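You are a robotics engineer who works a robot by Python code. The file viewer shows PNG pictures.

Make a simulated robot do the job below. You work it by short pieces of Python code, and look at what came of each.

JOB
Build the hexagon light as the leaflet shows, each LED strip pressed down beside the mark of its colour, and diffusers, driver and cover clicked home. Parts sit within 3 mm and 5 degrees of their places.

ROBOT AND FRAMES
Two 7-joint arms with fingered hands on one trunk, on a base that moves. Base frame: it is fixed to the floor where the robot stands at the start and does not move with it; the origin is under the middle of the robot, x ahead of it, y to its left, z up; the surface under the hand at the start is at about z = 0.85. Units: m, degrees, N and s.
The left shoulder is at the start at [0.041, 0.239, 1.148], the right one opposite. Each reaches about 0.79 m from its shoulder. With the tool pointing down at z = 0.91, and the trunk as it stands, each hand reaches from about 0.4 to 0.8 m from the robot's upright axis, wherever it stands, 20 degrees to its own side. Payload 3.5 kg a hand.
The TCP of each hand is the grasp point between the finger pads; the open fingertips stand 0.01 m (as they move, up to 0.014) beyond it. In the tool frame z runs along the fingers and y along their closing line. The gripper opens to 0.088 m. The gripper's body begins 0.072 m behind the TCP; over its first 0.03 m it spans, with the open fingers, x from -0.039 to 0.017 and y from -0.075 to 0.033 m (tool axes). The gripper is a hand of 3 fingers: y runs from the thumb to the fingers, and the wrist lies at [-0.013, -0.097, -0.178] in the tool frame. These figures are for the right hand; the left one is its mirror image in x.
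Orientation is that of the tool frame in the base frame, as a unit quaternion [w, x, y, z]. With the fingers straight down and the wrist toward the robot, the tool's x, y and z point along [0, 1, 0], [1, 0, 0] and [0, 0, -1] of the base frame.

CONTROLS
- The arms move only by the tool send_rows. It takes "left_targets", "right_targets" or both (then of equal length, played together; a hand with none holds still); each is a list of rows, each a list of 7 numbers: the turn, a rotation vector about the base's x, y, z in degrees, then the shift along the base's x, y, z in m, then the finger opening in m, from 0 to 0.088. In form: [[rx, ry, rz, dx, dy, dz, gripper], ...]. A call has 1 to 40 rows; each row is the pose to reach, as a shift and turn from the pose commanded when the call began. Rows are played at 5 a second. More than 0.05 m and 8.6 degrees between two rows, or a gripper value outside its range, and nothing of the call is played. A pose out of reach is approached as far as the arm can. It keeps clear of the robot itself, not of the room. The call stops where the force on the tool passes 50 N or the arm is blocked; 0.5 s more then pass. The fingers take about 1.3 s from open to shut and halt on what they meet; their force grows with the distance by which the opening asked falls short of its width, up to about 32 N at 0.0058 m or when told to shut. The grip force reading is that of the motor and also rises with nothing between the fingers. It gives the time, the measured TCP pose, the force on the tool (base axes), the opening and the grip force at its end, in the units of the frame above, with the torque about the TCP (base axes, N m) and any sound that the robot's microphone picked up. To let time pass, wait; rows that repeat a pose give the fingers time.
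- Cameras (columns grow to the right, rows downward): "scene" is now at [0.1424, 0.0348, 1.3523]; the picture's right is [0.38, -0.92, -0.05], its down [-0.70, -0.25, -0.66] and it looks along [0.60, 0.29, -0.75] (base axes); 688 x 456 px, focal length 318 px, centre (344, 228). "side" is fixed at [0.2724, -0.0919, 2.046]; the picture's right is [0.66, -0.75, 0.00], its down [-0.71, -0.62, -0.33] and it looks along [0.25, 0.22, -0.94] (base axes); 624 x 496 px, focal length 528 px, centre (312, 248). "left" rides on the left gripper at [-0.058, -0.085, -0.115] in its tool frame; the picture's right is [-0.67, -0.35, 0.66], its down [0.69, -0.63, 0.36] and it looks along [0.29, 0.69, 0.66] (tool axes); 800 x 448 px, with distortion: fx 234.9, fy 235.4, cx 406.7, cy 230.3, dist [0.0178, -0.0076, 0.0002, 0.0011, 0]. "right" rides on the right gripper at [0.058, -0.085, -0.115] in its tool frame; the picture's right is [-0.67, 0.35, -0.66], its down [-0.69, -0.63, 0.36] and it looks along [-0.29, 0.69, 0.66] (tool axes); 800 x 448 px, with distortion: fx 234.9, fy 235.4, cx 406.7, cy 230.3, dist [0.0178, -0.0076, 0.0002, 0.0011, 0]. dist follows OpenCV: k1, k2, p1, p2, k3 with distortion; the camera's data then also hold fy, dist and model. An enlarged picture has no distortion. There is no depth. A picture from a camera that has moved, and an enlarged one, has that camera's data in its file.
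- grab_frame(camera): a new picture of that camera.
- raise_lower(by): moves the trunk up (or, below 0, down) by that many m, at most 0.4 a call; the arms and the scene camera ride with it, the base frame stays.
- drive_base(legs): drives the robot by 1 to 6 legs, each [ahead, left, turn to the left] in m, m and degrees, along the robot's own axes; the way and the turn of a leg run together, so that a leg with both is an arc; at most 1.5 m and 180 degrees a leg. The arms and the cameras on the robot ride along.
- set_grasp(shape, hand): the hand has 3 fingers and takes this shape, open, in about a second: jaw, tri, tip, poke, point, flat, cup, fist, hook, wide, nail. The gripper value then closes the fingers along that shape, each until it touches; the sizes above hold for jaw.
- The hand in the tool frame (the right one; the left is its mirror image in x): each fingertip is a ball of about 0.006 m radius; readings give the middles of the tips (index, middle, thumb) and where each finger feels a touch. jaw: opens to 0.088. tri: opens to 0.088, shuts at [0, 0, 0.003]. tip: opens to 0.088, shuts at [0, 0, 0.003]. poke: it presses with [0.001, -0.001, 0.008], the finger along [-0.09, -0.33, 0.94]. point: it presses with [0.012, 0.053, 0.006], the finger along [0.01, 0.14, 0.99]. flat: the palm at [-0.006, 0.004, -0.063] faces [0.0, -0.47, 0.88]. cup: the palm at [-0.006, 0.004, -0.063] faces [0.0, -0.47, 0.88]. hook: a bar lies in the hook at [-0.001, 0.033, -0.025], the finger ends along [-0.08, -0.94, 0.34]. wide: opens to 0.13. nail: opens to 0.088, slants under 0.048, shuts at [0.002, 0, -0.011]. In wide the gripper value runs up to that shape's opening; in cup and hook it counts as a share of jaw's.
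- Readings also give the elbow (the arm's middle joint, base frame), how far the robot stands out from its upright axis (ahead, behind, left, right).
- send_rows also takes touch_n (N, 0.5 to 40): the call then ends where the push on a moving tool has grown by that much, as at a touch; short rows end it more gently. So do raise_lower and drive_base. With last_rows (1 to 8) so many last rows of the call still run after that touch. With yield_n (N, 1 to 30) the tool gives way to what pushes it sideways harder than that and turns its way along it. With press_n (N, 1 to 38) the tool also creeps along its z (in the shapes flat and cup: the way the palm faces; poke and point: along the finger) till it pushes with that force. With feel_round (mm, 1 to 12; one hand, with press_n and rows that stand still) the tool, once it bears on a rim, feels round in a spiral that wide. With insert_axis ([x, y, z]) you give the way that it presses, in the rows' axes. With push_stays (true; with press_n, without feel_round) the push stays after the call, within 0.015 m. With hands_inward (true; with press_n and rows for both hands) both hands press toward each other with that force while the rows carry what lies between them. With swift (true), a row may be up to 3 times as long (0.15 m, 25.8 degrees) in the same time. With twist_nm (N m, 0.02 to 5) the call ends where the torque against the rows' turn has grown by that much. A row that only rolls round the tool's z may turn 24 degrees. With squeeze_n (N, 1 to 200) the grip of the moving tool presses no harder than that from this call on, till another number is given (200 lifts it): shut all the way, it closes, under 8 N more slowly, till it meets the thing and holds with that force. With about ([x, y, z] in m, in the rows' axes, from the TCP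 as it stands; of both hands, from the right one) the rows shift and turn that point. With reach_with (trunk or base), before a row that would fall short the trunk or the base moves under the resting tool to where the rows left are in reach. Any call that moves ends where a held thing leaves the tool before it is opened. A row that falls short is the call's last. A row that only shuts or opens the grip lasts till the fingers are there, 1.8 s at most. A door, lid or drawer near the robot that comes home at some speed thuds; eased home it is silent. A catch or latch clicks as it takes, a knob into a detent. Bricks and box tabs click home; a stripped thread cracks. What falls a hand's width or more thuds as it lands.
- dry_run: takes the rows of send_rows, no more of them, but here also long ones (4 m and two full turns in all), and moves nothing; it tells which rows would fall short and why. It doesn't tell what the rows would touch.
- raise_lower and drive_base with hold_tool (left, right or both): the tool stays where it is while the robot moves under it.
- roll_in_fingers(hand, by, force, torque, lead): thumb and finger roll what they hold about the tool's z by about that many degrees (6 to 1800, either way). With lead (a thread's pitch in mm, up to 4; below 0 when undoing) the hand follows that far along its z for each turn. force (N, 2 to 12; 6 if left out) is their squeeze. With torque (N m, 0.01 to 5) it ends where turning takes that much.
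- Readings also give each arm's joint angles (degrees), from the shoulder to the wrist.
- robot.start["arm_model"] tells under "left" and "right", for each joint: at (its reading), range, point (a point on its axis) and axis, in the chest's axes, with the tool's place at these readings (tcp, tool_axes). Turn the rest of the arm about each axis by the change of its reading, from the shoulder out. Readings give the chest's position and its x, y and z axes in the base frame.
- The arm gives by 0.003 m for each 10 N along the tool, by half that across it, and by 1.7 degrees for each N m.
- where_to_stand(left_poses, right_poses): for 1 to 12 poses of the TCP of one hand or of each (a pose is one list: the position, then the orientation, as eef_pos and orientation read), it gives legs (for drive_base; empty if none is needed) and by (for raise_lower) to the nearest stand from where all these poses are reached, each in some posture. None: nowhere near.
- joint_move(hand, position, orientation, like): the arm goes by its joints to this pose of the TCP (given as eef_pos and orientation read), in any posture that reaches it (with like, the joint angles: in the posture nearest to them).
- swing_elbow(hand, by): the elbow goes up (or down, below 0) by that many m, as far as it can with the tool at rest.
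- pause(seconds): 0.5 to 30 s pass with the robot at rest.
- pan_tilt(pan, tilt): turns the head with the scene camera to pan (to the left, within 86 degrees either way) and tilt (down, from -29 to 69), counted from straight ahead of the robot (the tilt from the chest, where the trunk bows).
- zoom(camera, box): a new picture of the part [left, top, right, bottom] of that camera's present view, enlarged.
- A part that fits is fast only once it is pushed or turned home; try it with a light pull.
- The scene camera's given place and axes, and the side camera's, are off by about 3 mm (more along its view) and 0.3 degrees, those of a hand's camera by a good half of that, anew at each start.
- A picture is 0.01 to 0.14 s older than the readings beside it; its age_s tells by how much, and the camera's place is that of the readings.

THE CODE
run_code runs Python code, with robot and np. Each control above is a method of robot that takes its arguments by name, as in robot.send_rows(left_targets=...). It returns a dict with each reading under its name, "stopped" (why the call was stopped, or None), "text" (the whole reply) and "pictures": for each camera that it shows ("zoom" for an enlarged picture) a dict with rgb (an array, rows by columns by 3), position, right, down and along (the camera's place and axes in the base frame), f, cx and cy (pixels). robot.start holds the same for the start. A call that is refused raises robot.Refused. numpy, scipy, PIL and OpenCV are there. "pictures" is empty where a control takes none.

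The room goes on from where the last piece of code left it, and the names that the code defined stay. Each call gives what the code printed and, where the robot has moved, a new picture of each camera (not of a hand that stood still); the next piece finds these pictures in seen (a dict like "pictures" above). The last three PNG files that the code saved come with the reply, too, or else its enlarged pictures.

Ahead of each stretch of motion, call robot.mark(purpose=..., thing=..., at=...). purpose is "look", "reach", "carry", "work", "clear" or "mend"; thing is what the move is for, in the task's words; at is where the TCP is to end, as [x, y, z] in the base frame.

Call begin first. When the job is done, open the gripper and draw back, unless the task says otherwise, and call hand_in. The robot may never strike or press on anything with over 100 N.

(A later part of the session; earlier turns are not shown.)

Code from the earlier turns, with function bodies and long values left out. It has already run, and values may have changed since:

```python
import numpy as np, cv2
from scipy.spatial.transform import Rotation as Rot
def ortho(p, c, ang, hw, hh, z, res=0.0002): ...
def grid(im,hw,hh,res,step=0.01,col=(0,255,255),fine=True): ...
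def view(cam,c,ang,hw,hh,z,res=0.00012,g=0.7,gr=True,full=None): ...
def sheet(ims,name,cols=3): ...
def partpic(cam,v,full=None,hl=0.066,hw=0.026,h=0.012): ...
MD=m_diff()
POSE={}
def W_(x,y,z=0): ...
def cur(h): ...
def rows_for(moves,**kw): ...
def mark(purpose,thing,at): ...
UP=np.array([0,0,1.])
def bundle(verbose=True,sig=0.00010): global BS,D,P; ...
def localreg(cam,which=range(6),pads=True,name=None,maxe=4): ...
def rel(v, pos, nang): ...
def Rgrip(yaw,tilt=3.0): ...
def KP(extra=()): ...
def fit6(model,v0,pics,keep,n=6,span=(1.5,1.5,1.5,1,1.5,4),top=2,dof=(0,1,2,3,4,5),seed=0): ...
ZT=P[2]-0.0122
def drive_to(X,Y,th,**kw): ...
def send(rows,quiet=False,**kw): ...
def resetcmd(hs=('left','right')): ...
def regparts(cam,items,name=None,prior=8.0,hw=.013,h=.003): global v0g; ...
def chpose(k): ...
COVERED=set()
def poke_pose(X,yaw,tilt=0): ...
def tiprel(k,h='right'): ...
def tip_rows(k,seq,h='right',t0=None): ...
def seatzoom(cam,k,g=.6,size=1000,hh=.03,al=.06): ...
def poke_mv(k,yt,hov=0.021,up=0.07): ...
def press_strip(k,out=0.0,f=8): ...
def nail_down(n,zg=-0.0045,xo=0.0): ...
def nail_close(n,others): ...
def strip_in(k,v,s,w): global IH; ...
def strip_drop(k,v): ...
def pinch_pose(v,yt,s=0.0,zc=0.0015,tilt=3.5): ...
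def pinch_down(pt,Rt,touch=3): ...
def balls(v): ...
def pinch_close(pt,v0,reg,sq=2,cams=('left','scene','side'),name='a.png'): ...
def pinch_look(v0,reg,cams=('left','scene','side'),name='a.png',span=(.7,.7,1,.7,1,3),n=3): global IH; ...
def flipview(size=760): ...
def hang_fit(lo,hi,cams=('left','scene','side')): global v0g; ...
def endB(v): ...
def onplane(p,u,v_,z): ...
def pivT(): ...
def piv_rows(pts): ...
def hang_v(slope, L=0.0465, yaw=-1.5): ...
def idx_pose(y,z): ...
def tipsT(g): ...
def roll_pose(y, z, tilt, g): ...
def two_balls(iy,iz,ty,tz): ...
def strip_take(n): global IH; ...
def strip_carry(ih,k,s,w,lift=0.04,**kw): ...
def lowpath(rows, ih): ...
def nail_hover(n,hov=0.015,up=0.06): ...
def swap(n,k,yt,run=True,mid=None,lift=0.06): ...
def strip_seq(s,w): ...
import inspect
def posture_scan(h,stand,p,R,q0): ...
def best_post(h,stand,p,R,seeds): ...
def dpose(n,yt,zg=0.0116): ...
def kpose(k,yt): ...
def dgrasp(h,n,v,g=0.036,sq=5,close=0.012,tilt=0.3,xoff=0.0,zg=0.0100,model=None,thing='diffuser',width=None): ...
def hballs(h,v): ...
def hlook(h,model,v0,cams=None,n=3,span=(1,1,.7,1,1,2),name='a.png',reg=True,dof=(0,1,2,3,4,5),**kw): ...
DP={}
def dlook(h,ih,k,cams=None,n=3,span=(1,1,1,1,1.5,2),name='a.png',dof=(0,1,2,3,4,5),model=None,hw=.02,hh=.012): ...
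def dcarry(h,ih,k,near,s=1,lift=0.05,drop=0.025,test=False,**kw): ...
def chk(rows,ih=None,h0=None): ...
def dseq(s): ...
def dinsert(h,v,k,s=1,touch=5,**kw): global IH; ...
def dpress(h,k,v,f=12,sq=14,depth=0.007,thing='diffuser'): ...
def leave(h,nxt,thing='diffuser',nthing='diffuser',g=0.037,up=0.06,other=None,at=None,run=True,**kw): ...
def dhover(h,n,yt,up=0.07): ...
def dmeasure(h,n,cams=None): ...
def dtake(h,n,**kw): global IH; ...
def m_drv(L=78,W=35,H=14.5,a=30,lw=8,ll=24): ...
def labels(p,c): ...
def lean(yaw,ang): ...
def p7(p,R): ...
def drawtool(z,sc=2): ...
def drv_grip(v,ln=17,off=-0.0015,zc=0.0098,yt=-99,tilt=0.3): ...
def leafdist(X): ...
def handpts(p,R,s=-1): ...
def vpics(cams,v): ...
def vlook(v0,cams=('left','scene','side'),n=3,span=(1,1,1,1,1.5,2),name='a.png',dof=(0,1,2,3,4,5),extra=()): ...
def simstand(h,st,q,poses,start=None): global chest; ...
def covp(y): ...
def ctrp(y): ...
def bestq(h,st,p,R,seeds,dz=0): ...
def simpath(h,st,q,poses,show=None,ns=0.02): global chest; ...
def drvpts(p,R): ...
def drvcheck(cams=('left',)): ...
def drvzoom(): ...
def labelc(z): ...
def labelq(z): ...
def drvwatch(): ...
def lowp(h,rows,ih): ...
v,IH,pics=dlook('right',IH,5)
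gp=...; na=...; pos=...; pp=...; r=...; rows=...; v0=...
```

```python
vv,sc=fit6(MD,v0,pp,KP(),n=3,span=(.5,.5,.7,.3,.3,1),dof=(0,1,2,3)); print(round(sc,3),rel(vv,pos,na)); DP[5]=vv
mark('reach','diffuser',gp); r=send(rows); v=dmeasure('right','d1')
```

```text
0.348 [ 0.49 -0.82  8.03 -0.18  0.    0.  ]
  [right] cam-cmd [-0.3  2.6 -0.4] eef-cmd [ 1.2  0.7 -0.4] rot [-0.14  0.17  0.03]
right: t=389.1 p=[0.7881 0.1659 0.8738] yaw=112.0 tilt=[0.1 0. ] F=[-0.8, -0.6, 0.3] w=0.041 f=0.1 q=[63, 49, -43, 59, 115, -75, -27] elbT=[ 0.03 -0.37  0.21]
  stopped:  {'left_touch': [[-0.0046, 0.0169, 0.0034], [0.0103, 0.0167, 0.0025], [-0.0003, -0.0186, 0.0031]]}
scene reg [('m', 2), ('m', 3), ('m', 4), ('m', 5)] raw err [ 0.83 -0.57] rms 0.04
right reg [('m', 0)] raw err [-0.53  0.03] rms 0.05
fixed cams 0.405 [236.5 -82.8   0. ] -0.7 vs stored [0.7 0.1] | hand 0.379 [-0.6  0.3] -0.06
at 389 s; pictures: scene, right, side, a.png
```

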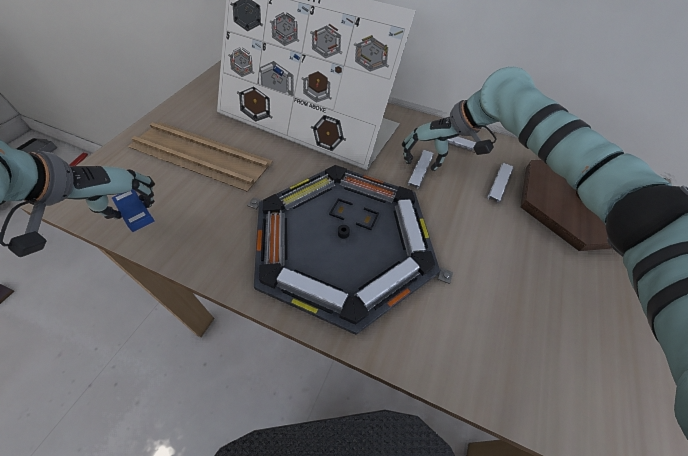

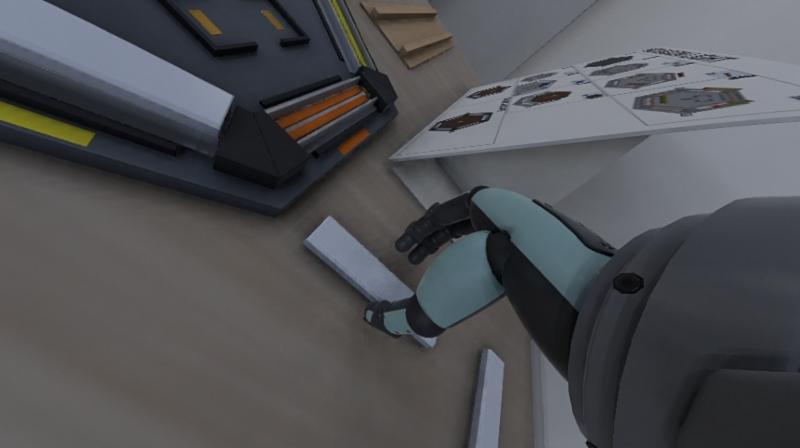

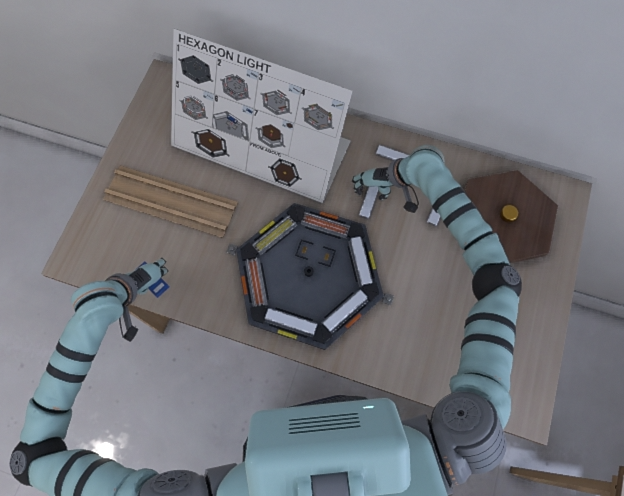

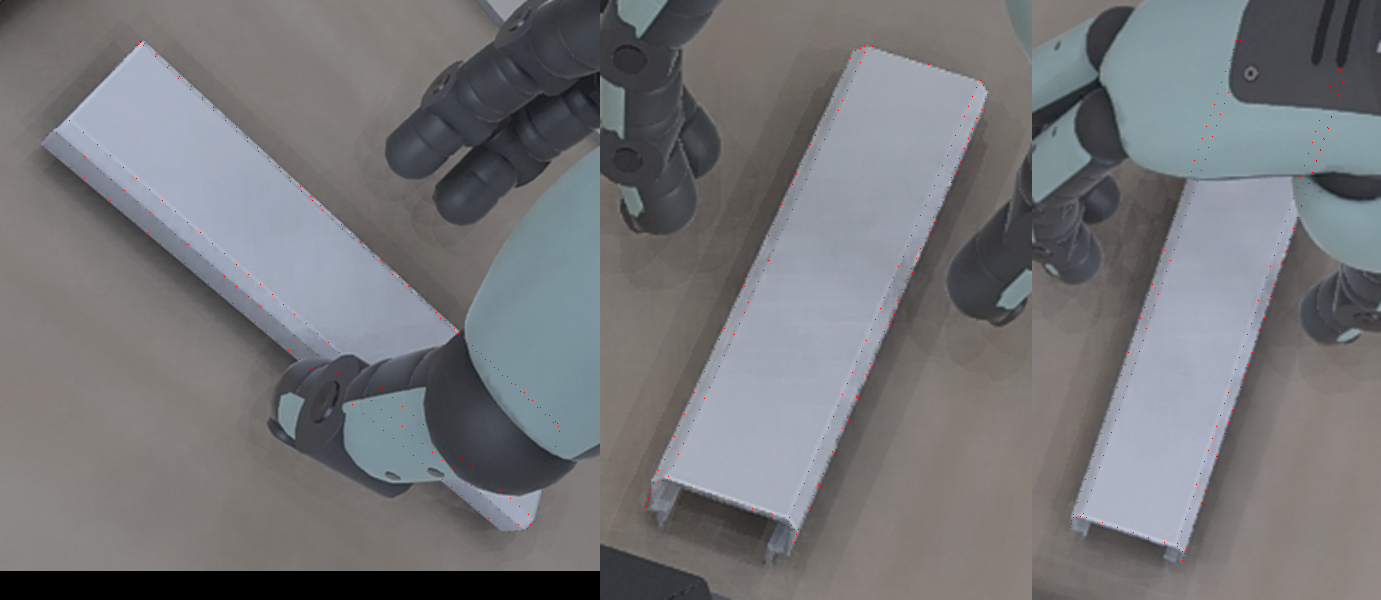

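```python
v=dtake('right','d1'); drvwatch()
rows=dcarry('right',IH,2,120,s=-1,lift=0.065,test=True); ok=chk(rows); print(lowp('right',rows['right'],IH))
def handptsR(p,R):
    L=[(-0.017,0.05,-0.028),(0.018,0.045,-0.028),(-0.016,0.04,-0.008),(-0.02,0.037,-0.07),(-0.02,-0.05,-0.04),(0.058,-0.085,-0.115),(-0.05,-0.097,-0.178),(-0.013,-0.05,-0.178),(0.06,0.012,0.009),(-0.06,0.012,0.009),(-0.06,-0.012,0.009)]
    return [p+R@x for x in L]
def leafclear(rows,h='right'):
    p,R=cur(h); return min(min(leafdist(x) for x in handptsR(p+a[3:6],Rot.from_rotvec(np.radians(a[:3])).as_matrix()@R)) for a in rows[h])
print('leaflet',leafclear(rows))
```

```text
regparts [-0.82  0.38  1.85 -0.77 -0.98 -0.42] 0.403 tool shift [ 0.1  0.2 -2.4] vs eef [-1.3  2.2 -2.4] vs cmd [-0.2  2.9 -2.8]
centre by [ 2.5 -2.4  0. ] [ 0.44 -0.01  0.09] height 10.3
  [right] cam-cmd [-1.2  1.7  0.9] eef-cmd [ 2.2  0.6 -0.6] rot [0.11 0.13 0.01]
right: t=390.6 p=[0.7916 0.1634 0.8603] yaw=112.1 tilt=[0.8 0.2] F=[1.7, 0.3, -0.8] w=0.0357 f=0.1 q=[61, 48, -42, 58, 115, -73, -30] elbT=[ 0.03 -0.38  0.21]
  stopped:  {'left_touch': [[-0.0043, 0.0178, 0.0032], [0.0094, 0.0178, 0.0041], [0.0, -0.0187, 0.0037]]}
[[0.0057, 0.0237, 0.0038], [-0.0093, 0.0242, 0.0025], [0.0002, -0.0235, 0.0021]]
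TCP over table 8.3 9.2
NO TOUCH / TOO HIGH
driver label [-0.15  0.66] 7013 t 390.6
15 every row is in reach

right margin 49 elbow clear 0.193 [ 70.  28. -57.  86. 101. -74.  -5.] [ 0.01 -0.26  0.19]
[(234, -83, 7), (226, -78, 26), (202, -62, 45), (173, -43, 54), (143, -24, 59), (113, -4, 60), (82, 15, 60), (52, 35, 58), (22, 54, 56), (-8, 74, 53), (-33, 91, 48), (-49, 101, 42), (-58, 107, 36), (-60, 108, 31), (-60, 108, 30)]
leaflet 0.043933771927990244
at 391 s; pictures: scene, right, side, 4350_zoom.png, 4361_zoom.png
```

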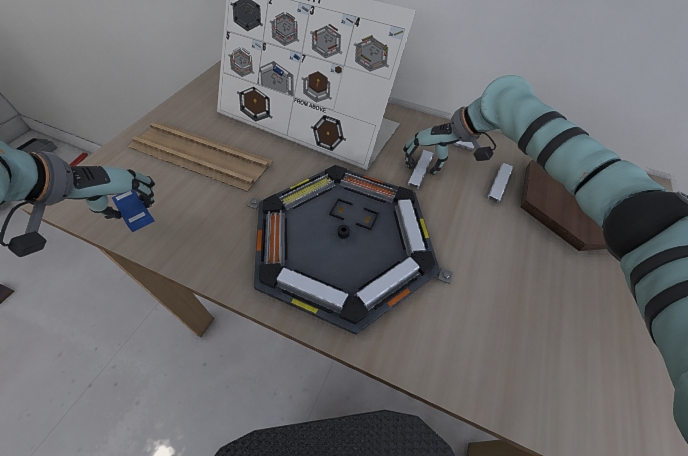

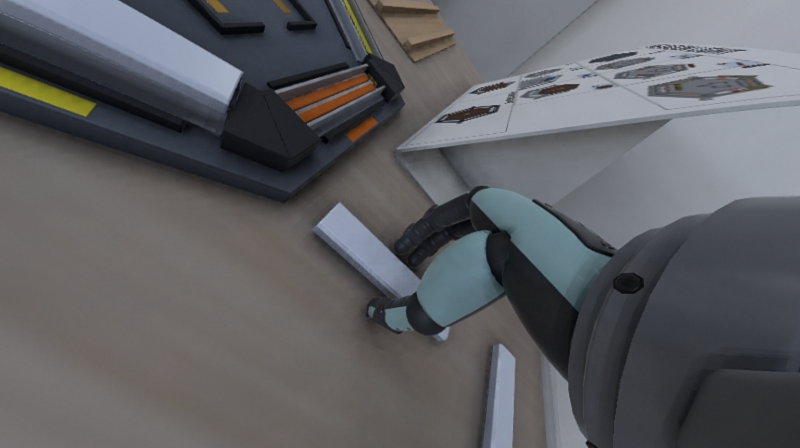

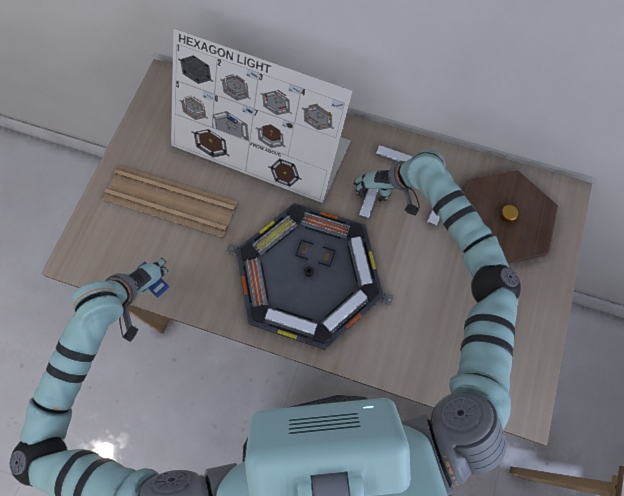

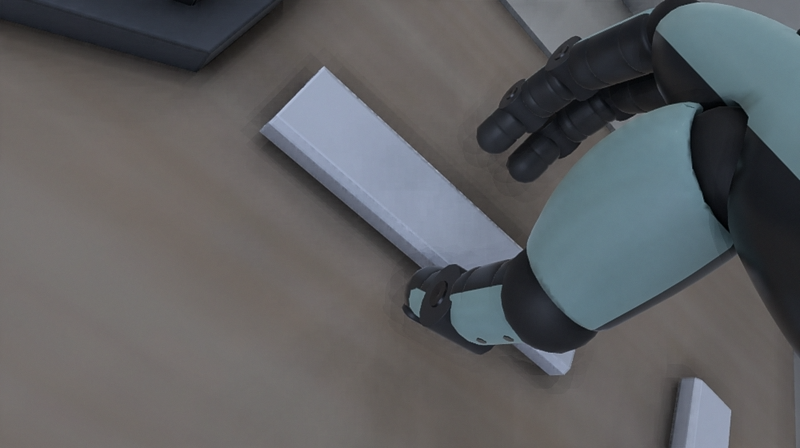

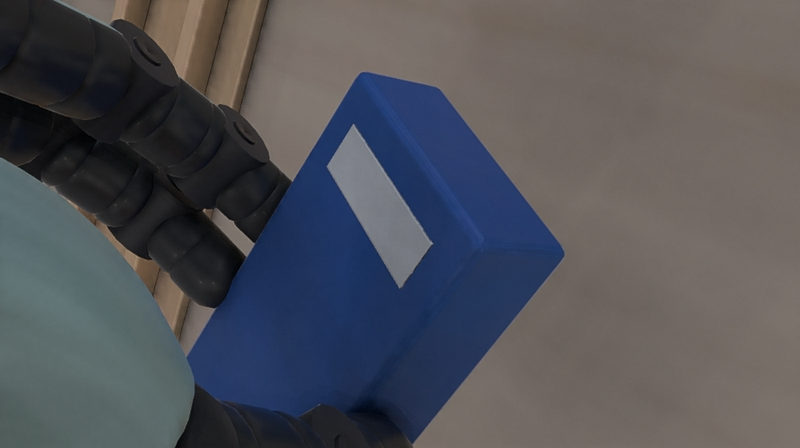

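```python
def dafter(h,n):
    global IH
    localreg('scene',pads=False); pics=[partpic(c,POSE[n]) for c in ('scene','side')]
    v,sc=fit6(MD,POSE[n],pics,KP(),n=2,span=(1,1,0,1,0,0),dof=(0,1,3)); v[2]+=0.0003
    regparts(h,[(MD,v)],hw=.026,h=.012)
    v,IH,pics=hlook(h,MD,v,reg=False,n=2); return v
exec(inspect.getsource(dgrasp).replace("if not r['stopped'] or p[2]-ZT>0.0135","if 0.5*(p[2]+cur(h)[0][2])-ZT>(0.0125 if r['stopped'] else 0.0102)"))
regparts('right',[(MD,POSE['d1'])],hw=.026,h=.012); print(hballs('right',POSE['d1']))
r=send({'right':np.array([np.r_[0,0,0,0,0,0,0.012]])},squeeze_n=5); v=dafter('right','d1')
```

```text
regparts [-0.07  0.94  1.55 -0.87  0.01 -0.71] 0.415 tool shift [ 1.3  0.6 -1.5] vs eef [-2.   1.7 -0. ] vs cmd [ 0.1  2.3 -0.6]
[[-5.6, 23.1, 5.6], [9.4, 23.6, 7.0], [-0.2, -24.1, 6.8]]
  [right] cam-cmd [-1.2  1.6  1. ] eef-cmd [ 2.1  0.6 -0.5] rot [0.1 0.1 0. ]
right: t=392.1 p=[0.7915 0.1634 0.8604] yaw=112.1 tilt=[0.7 0.1] F=[-0.4, -1.4, -0.2] w=0.0225 f=5.0 q=[61, 48, -42, 58, 115, -73, -29] elbT=[ 0.03 -0.38  0.21]
  stopped:  {'left_mean force': [-0.07, -0.12, -0.39], 'left_touch': [[-0.005, 0.0175, 0.0034], [0.009, 0.018, 0.0026], [0.0002, -0.0191, 0.0031]], 'right_mean force': [-0.05, 0.12, -0.28], 'right_touch': [[0.0053, 0.0117, 0.0031], [-0.0103, 0.012, 0.0029], [-0.0005, -0.0126, 0.0018]]}
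scene reg [('m', 2), ('m', 3), ('m', 4), ('m', 5)] raw err [ 0.83 -0.55] rms 0.04
regparts [ 0.18  0.98  1.66 -0.9   0.02 -0.64] 0.404 tool shift [ 1.5  0.8 -1.4] vs eef [-1.8  1.9  0. ] vs cmd [ 0.3  2.5 -0.4]
0.394 [236.8 -83.4   0.6] [ 0.  -0.4  0.7] in hand: [ 0.04 -0.2   8.78] mm, turn [-0.13 -0.1  -0.84] balls [[-5.1, 16.5, 5.2], [9.9, 16.9, 6.1], [-0.5, -16.8, 6.7]]
at 392 s; pictures: scene, right, side, a.png
```

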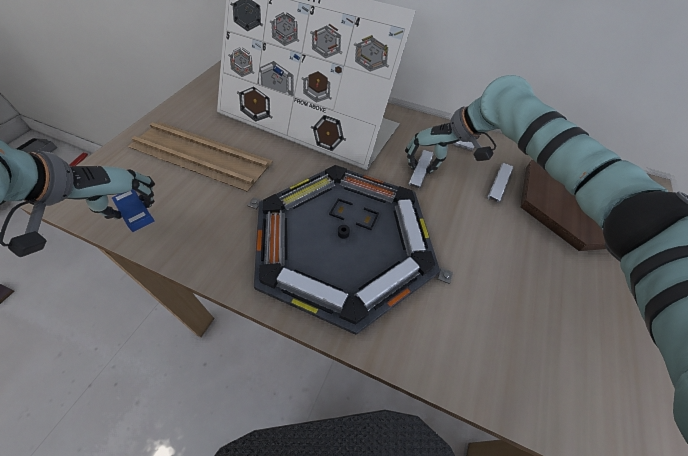

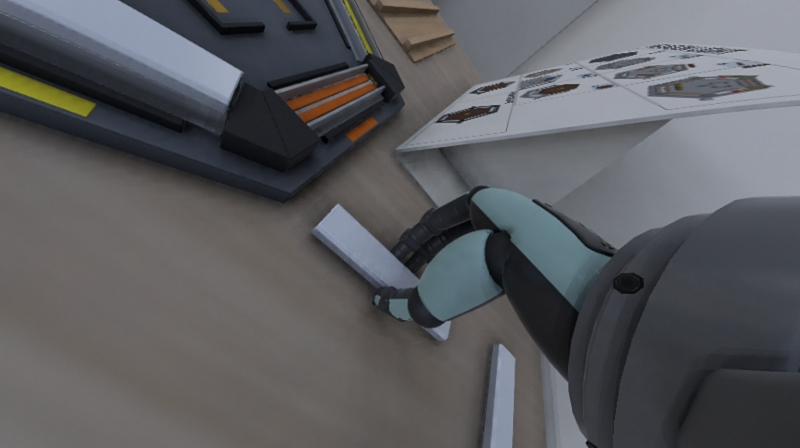

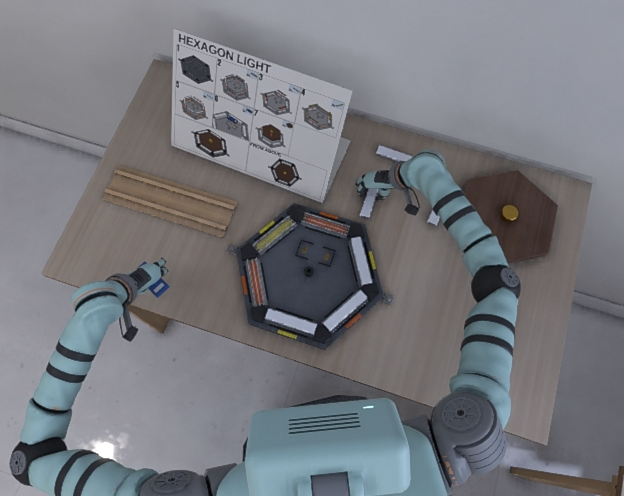

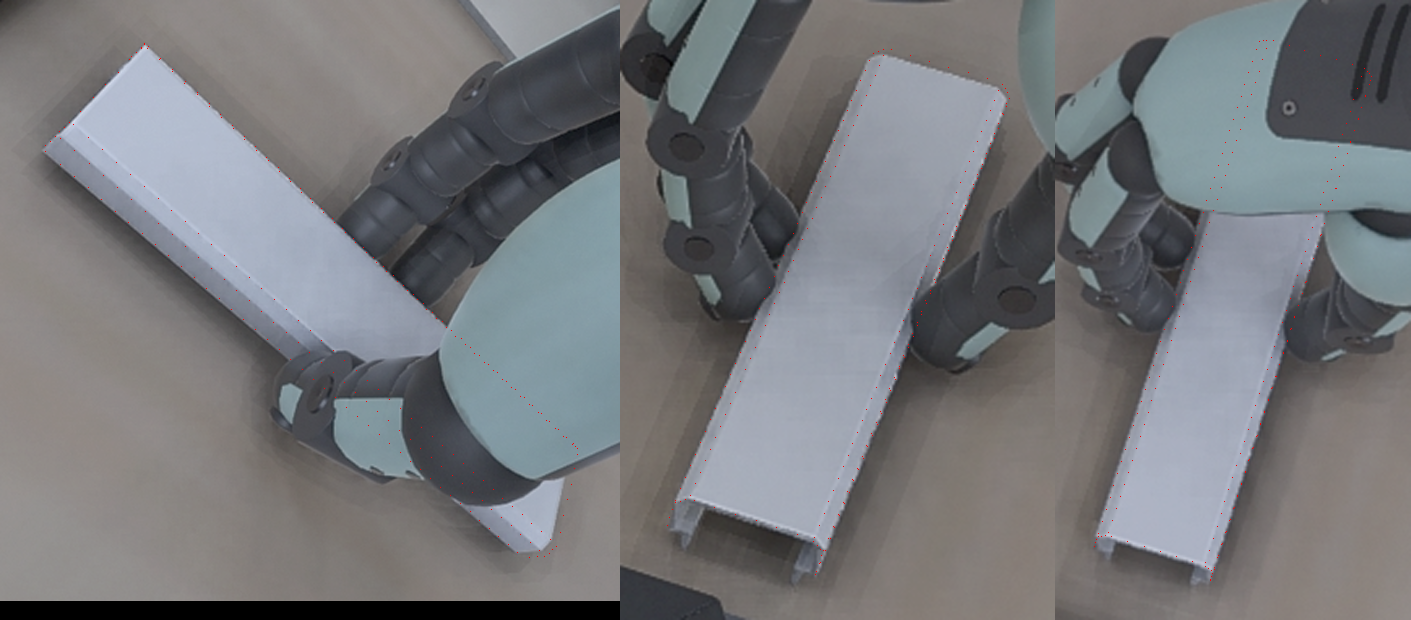

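```python
rows=dcarry('right',IH,2,120,s=-1,lift=0.08,test=True); ok=chk(rows); print(lowp('right',rows['right'],IH),leafclear(rows))
if ok: v,IH,pics=dcarry('right',IH,2,120,s=-1,lift=0.08); drvwatch()
```

```text
15 every row is in reach

right margin 48 elbow clear 0.194 [ 70.  28. -58.  89.  97. -73.  -2.] [ 0.01 -0.26  0.19]
[(236, -83, 8), (230, -79, 28), (209, -65, 52), (179, -46, 64), (148, -26, 68), (117, -6, 69), (86, 13, 67), (55, 34, 64), (24, 54, 60), (-7, 74, 55), (-32, 91, 49), (-49, 101, 42), (-58, 107, 36), (-60, 108, 31), (-60, 108, 30)] 0.04746989618699048
  [right] cam-cmd [-0.6  0.8 -0.2] eef-cmd [ 0.5 -0.  -0.4] rot [-0.1   0.06  0.14]
right: t=396.0 p=[0.4409 0.2244 0.8934] yaw=141.9 tilt=[ 2.7 -2.2] F=[0.0, -0.1, -0.7] w=0.0217 f=4.5 q=[71, 29, -58, 90, 98, -72, -1] elbT=[ 0.01 -0.26  0.2 ]
  stopped:  {'left_touch': [[-0.0049, 0.018, 0.0032], [0.0103, 0.0175, 0.0025], [-0.0002, -0.0177, 0.0019]], 'right_touch': [[0.0047, 0.0134, 0.003], [-0.009, 0.0118, 0.0033], [0.0015, -0.0123, 0.0025]]}
scene reg [('m', 3), ('m', 4), ('m', 5)] raw err [ 0.88 -0.58] rms 0.05
right no marks
regparts [-0.72  0.12  0.47 -0.5   1.46 -1.33] 0.405 tool shift [ 0.3  0.6 -0.2] vs eef [-0.8  1.4 -0. ] vs cmd [-0.3  1.4 -0.4]
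score 0.387 rel [-0.07  0.17 20.81 -2.29  2.02  0.32] in hand: [1.04 0.15 9.44] mm, turn [-0.28  1.82  1.51] balls [[-4.2, 16.7, 7.2], [9.2, 17.4, 6.5], [-0.3, -16.0, 7.5]]
driver label [-0.55  0.01] 6869 t 396.0
at 396 s; pictures: scene, right, side, a.png
```

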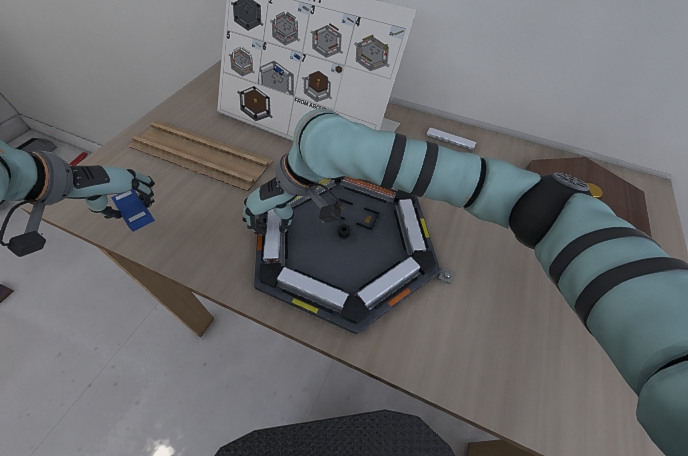

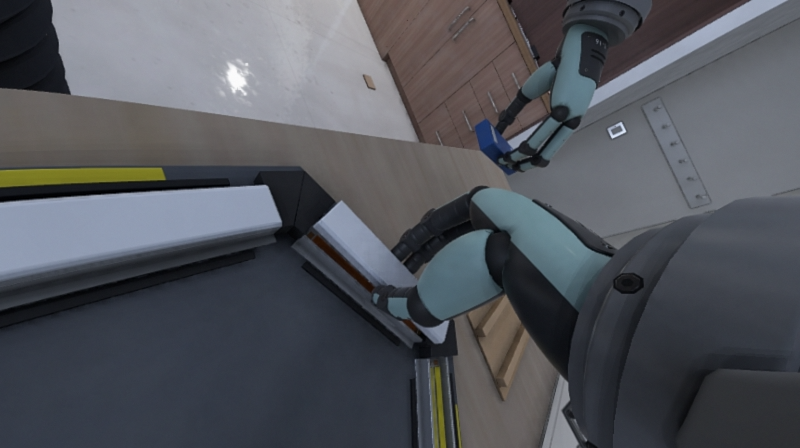

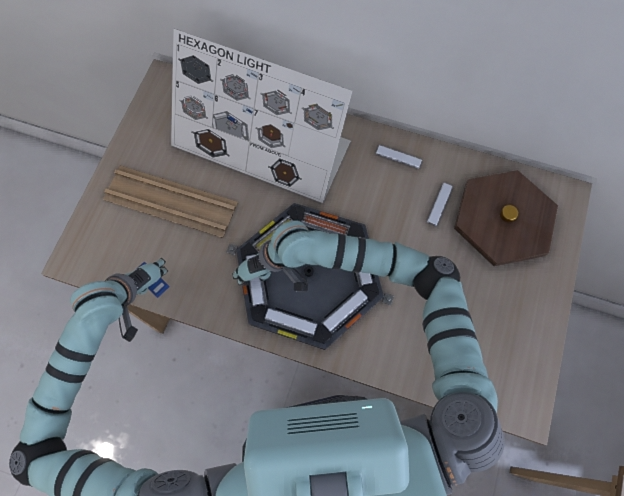

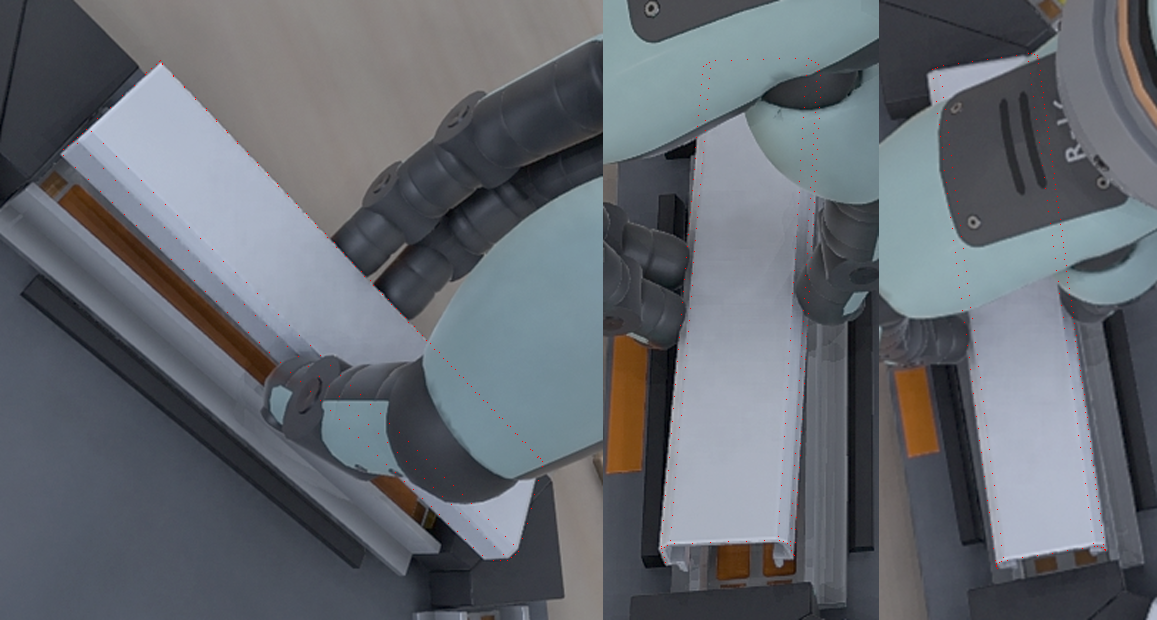

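```python
v=dinsert('right',v,2,s=-1); drvwatch()
```

```text
[right] cam-cmd [-0.6  1.   0.9] eef-cmd [1.6 0.2 1.6] rot [ 0.08  0.03 -0.14]
right: t=398.4 p=[0.4423 0.2248 0.8816] yaw=143.9 tilt=[ 1.1 -1.2] F=[-0.8, -0.5, 0.9] w=0.0213 f=5.0 q=[71, 28, -59, 87, 101, -73, -6] elbT=[ 0.01 -0.26  0.19]
  stopped:  {'left_touch': [[-0.0052, 0.0181, 0.0035], [0.01, 0.0185, 0.0044], [0.0011, -0.018, 0.0021]], 'right_touch': [[0.005, 0.0117, 0.0024], [-0.0089, 0.0119, 0.0045], [-0.0013, -0.0113, 0.0026]]}
HEARD None
scene reg [('m', 3), ('m', 4), ('m', 5)] raw err [ 0.77 -0.58] rms 0.05
right no marks
regparts [-0.62  0.19 -0.24  0.16  0.7  -0.72] 0.395 tool shift [ 0.2 -0.2  0. ] vs eef [-2.   0.6 -0.7] vs cmd [-0.4  0.8  0.9]
score 0.392 rel [ 0.03  0.18  7.9   0.91 -0.36  1.25] in hand: [0.4  0.57 9.88] mm, turn [-1.45  2.07  0.42] balls [[-5.1, 15.8, 5.9], [8.8, 17.0, 6.6], [-1.3, -16.3, 8.3]]
driver label [-0.64  0.35] 6835 t 398.4
at 398 s; pictures: scene, right, side, a.png
```

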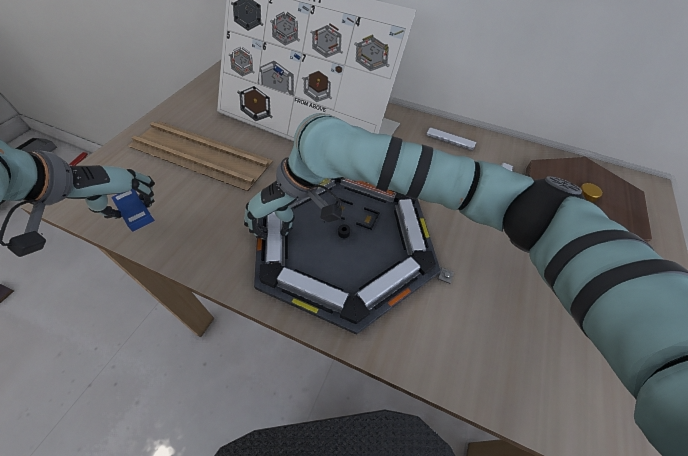

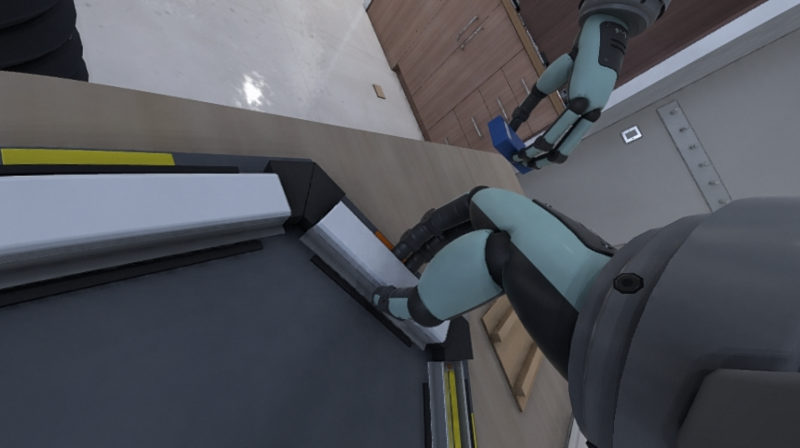

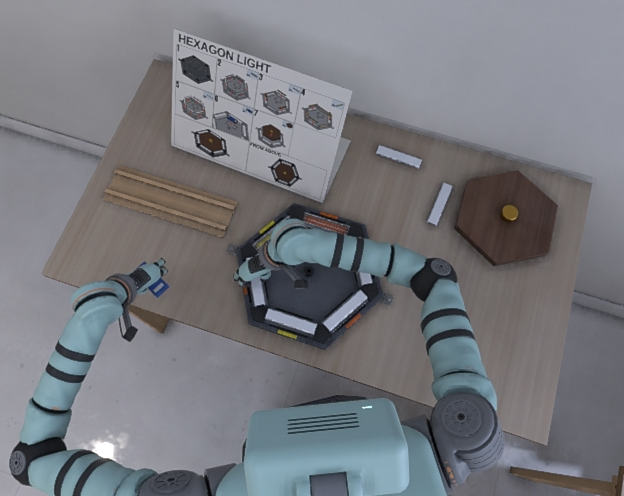

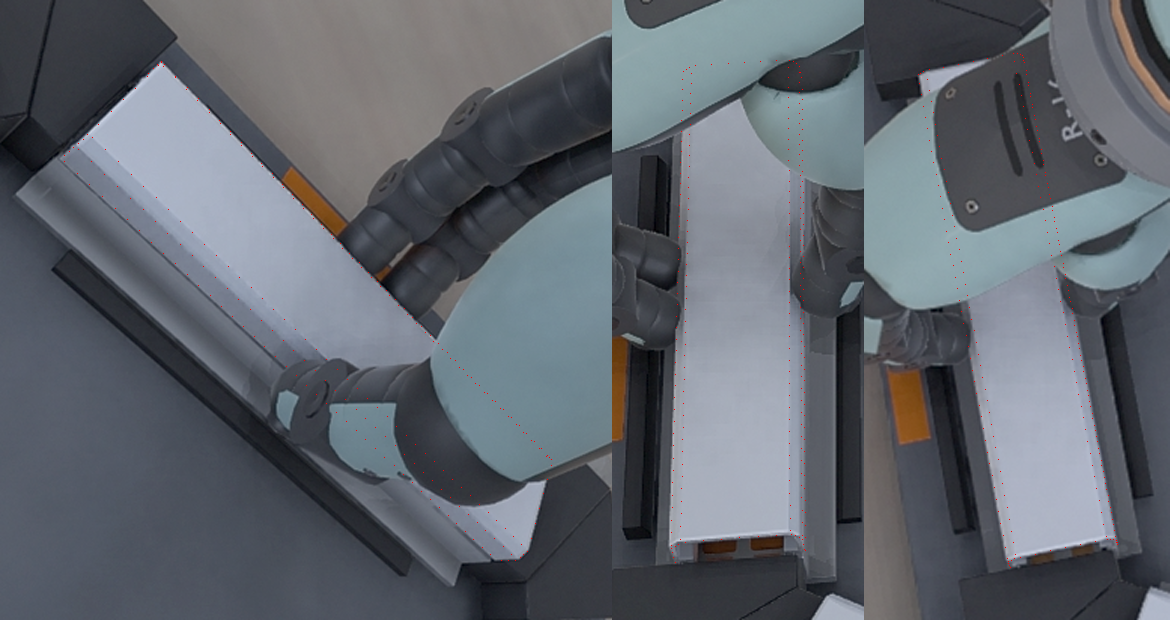

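```python
r=dpress('right',2,v,f=8,depth=0.0056); v,IH,pics=dlook('right',IH,2); drvwatch()
```

```text
[right] cam-cmd [-1.1  1.7  0.1] eef-cmd [ 1.7  1.1 -0.3] rot [ 0.02 -0.   -0.11]
right: t=400.0 p=[0.4424 0.2257 0.8788] yaw=143.9 tilt=[ 1.1 -1.2] F=[-0.4, -1.1, 2.9] w=0.0213 f=13.9 q=[70, 28, -59, 86, 101, -72, -6] elbT=[ 0.01 -0.26  0.19]
  stopped: stopped in row 4 (right hand): the force on the tool changed by as much as was asked; the commanded pose now l {'left_touch': [[-0.0049, 0.0176, 0.0021], [0.0097, 0.0177, 0.0033], [0.0006, -0.0186, 0.0023]], 'right_touch': [[0.0052, 0.0117, 0.0027], [-0.0103, 0.0113, 0.0015], [0.0002, -0.0114, 0.002]], 'heard': 'snap'}
HEARD snap
scene reg [('m', 3), ('m', 4), ('m', 5)] raw err [ 0.88 -0.53] rms 0.05
right no marks
regparts [-0.75  0.27  1.29  0.11  0.89 -0.67] 0.39 tool shift [-0.3  0.8 -1. ] vs eef [-3.1  1.4 -0.6] vs cmd [-1.4  2.5 -0.9]
score 0.386 rel [ 0.95 -0.11  8.64  0.11  0.77 -0.24] in hand: [ 0.16 -1.49  6.48] mm, turn [0.03 0.95 1.19] balls [[-4.1, 17.4, 3.7], [8.8, 17.9, 4.8], [0.9, -15.2, 5.0]]
driver label [-0.63  0.36] 6848 t 400.0
at 400 s; pictures: scene, side, a.png
```

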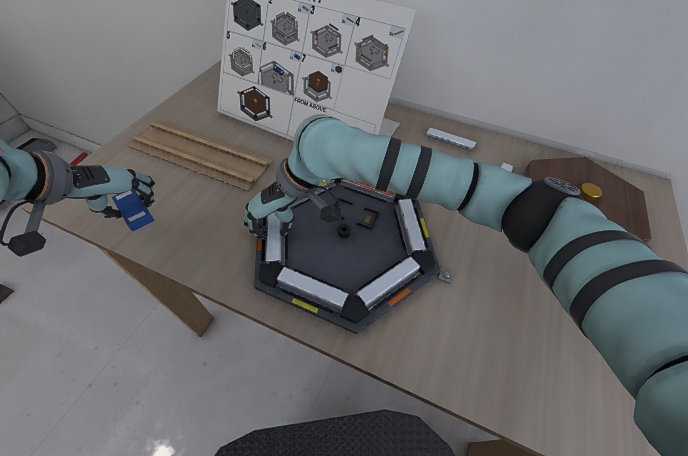

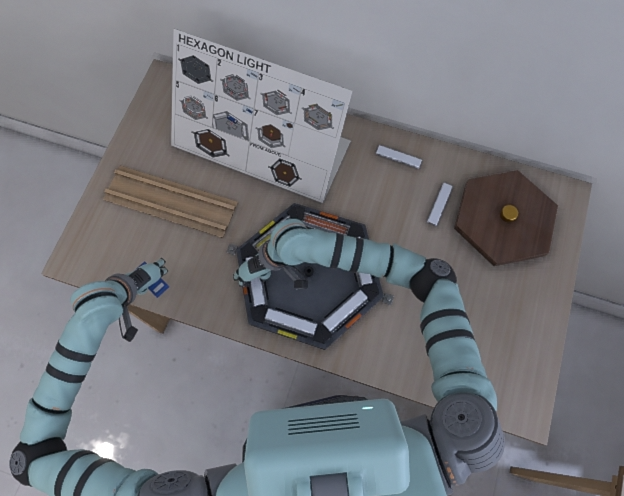

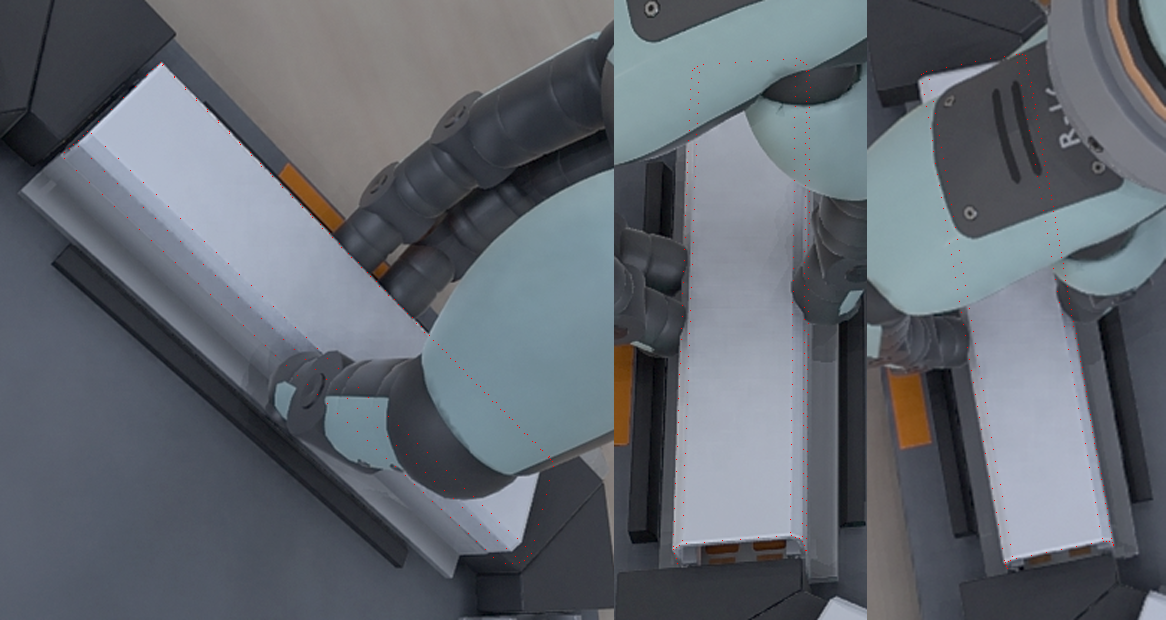

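```python
DP[2]=v.copy(); COVERED.add(2)
im,pa=view('side',W_(0.287,-0.38),P[3]-90,0.16,0.15,ZT+0.022,res=0.0003,g=0.6); im2,pb=view('scene',W_(0.287,-0.38),P[3]-90,0.16,0.15,ZT+0.022,res=0.0003,g=0.6)
sheet([im,im2],'a.png',2); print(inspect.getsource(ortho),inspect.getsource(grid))
```

```text
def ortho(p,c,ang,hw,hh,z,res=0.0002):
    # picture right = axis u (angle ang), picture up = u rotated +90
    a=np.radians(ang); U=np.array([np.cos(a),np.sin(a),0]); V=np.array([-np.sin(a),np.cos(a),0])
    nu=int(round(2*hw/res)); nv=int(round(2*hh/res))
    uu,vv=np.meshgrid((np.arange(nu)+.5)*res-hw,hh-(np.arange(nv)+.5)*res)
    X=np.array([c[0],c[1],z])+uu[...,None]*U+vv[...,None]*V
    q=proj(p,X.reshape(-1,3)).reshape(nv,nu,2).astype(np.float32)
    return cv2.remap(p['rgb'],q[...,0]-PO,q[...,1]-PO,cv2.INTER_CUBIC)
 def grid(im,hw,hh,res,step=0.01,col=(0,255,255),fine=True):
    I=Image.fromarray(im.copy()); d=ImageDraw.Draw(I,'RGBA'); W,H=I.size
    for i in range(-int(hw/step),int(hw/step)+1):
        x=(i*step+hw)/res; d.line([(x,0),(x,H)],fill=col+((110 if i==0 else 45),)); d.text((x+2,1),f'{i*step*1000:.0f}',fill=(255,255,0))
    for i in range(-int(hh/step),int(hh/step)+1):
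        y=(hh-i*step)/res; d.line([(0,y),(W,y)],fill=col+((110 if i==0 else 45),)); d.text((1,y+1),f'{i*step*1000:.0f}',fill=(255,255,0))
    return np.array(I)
at 400 s; pictures: none, as the robot has not moved
```

View /workdir/runs/start0/a.png

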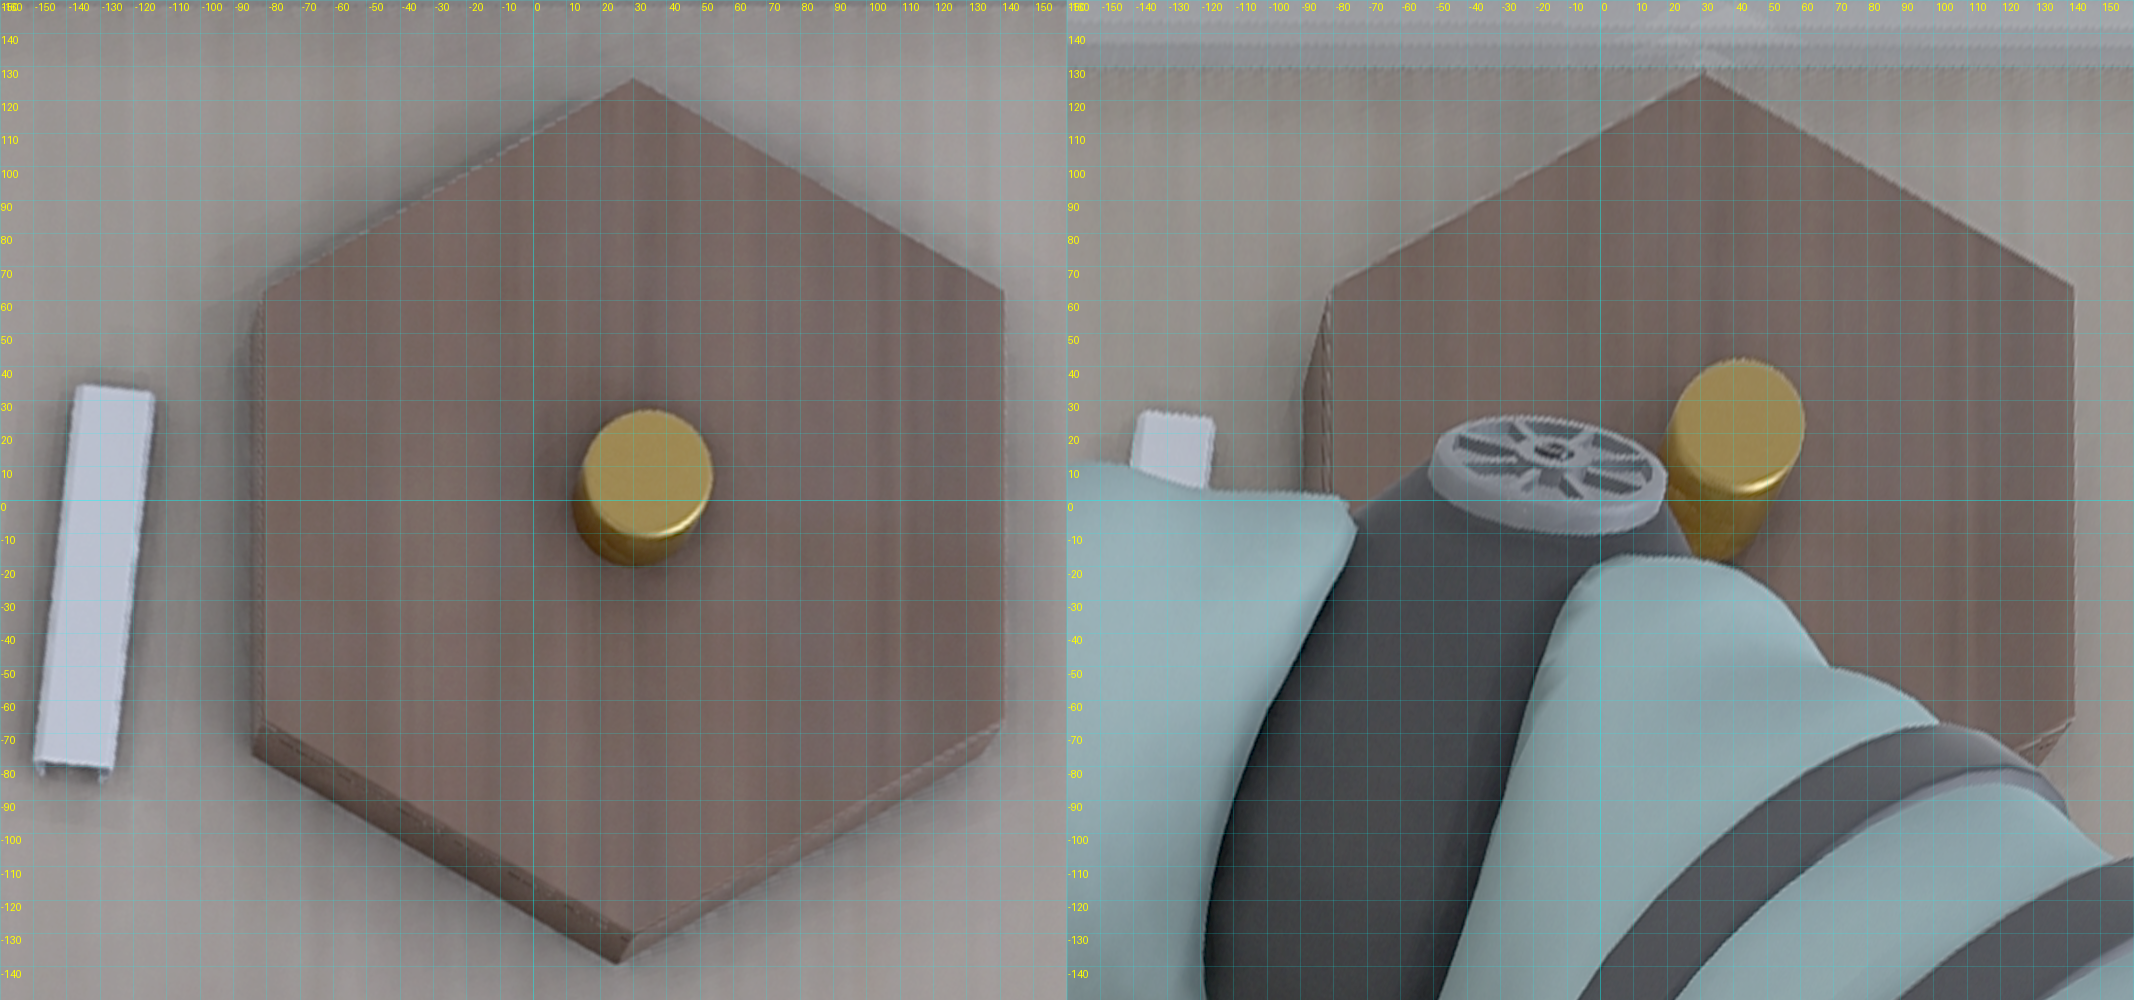

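```python
w,gp=dhover('right','d2',84,up=0.07); w=[(w[0][0],w[0][1],0.041),w[1]]
r=leave('right',w,at=gp)
if r: v=dmeasure('right','d2'); drvwatch()
```

```text
18 every row is in reach

right margin 36 elbow clear 0.195 [ 50.  65. -35.  60. 127. -78. -38.] [ 0.01 -0.47  0.22]
released 0.0368 [0.4, -0.3, -0.5] None
  [right] cam-cmd [-0.6  1.3 -0.4] eef-cmd [ 0.7 -0.5 -1.8] rot [0.23 0.02 0.02]
right: t=405.9 p=[0.8851 0.0231 0.8733] yaw=106.4 tilt=[0.5 0.3] F=[0.2, 0.7, -0.1] w=0.0408 f=0.1 q=[50, 66, -35, 60, 128, -78, -38] elbT=[ 0.01 -0.47  0.23]
  stopped:  {'left_touch': [[-0.0052, 0.0167, 0.0028], [0.0088, 0.0173, 0.003], [0.0002, -0.0189, 0.0024]]}
scene reg [('m', 2), ('m', 3), ('m', 4), ('m', 5)] raw err [ 0.9  -0.57] rms 0.05
right reg [('m', 0)] raw err [0.57 0.77] rms 0.03
fixed cams 0.411 [ 270.7 -250.1    0. ] -6.5 vs stored [0.5 0.1] | hand 0.377 [-0.9  0.7] 0.09
driver label [ 0.27 -0.  ] 7078 t 405.9
at 406 s; pictures: scene, right, side, a.png
```

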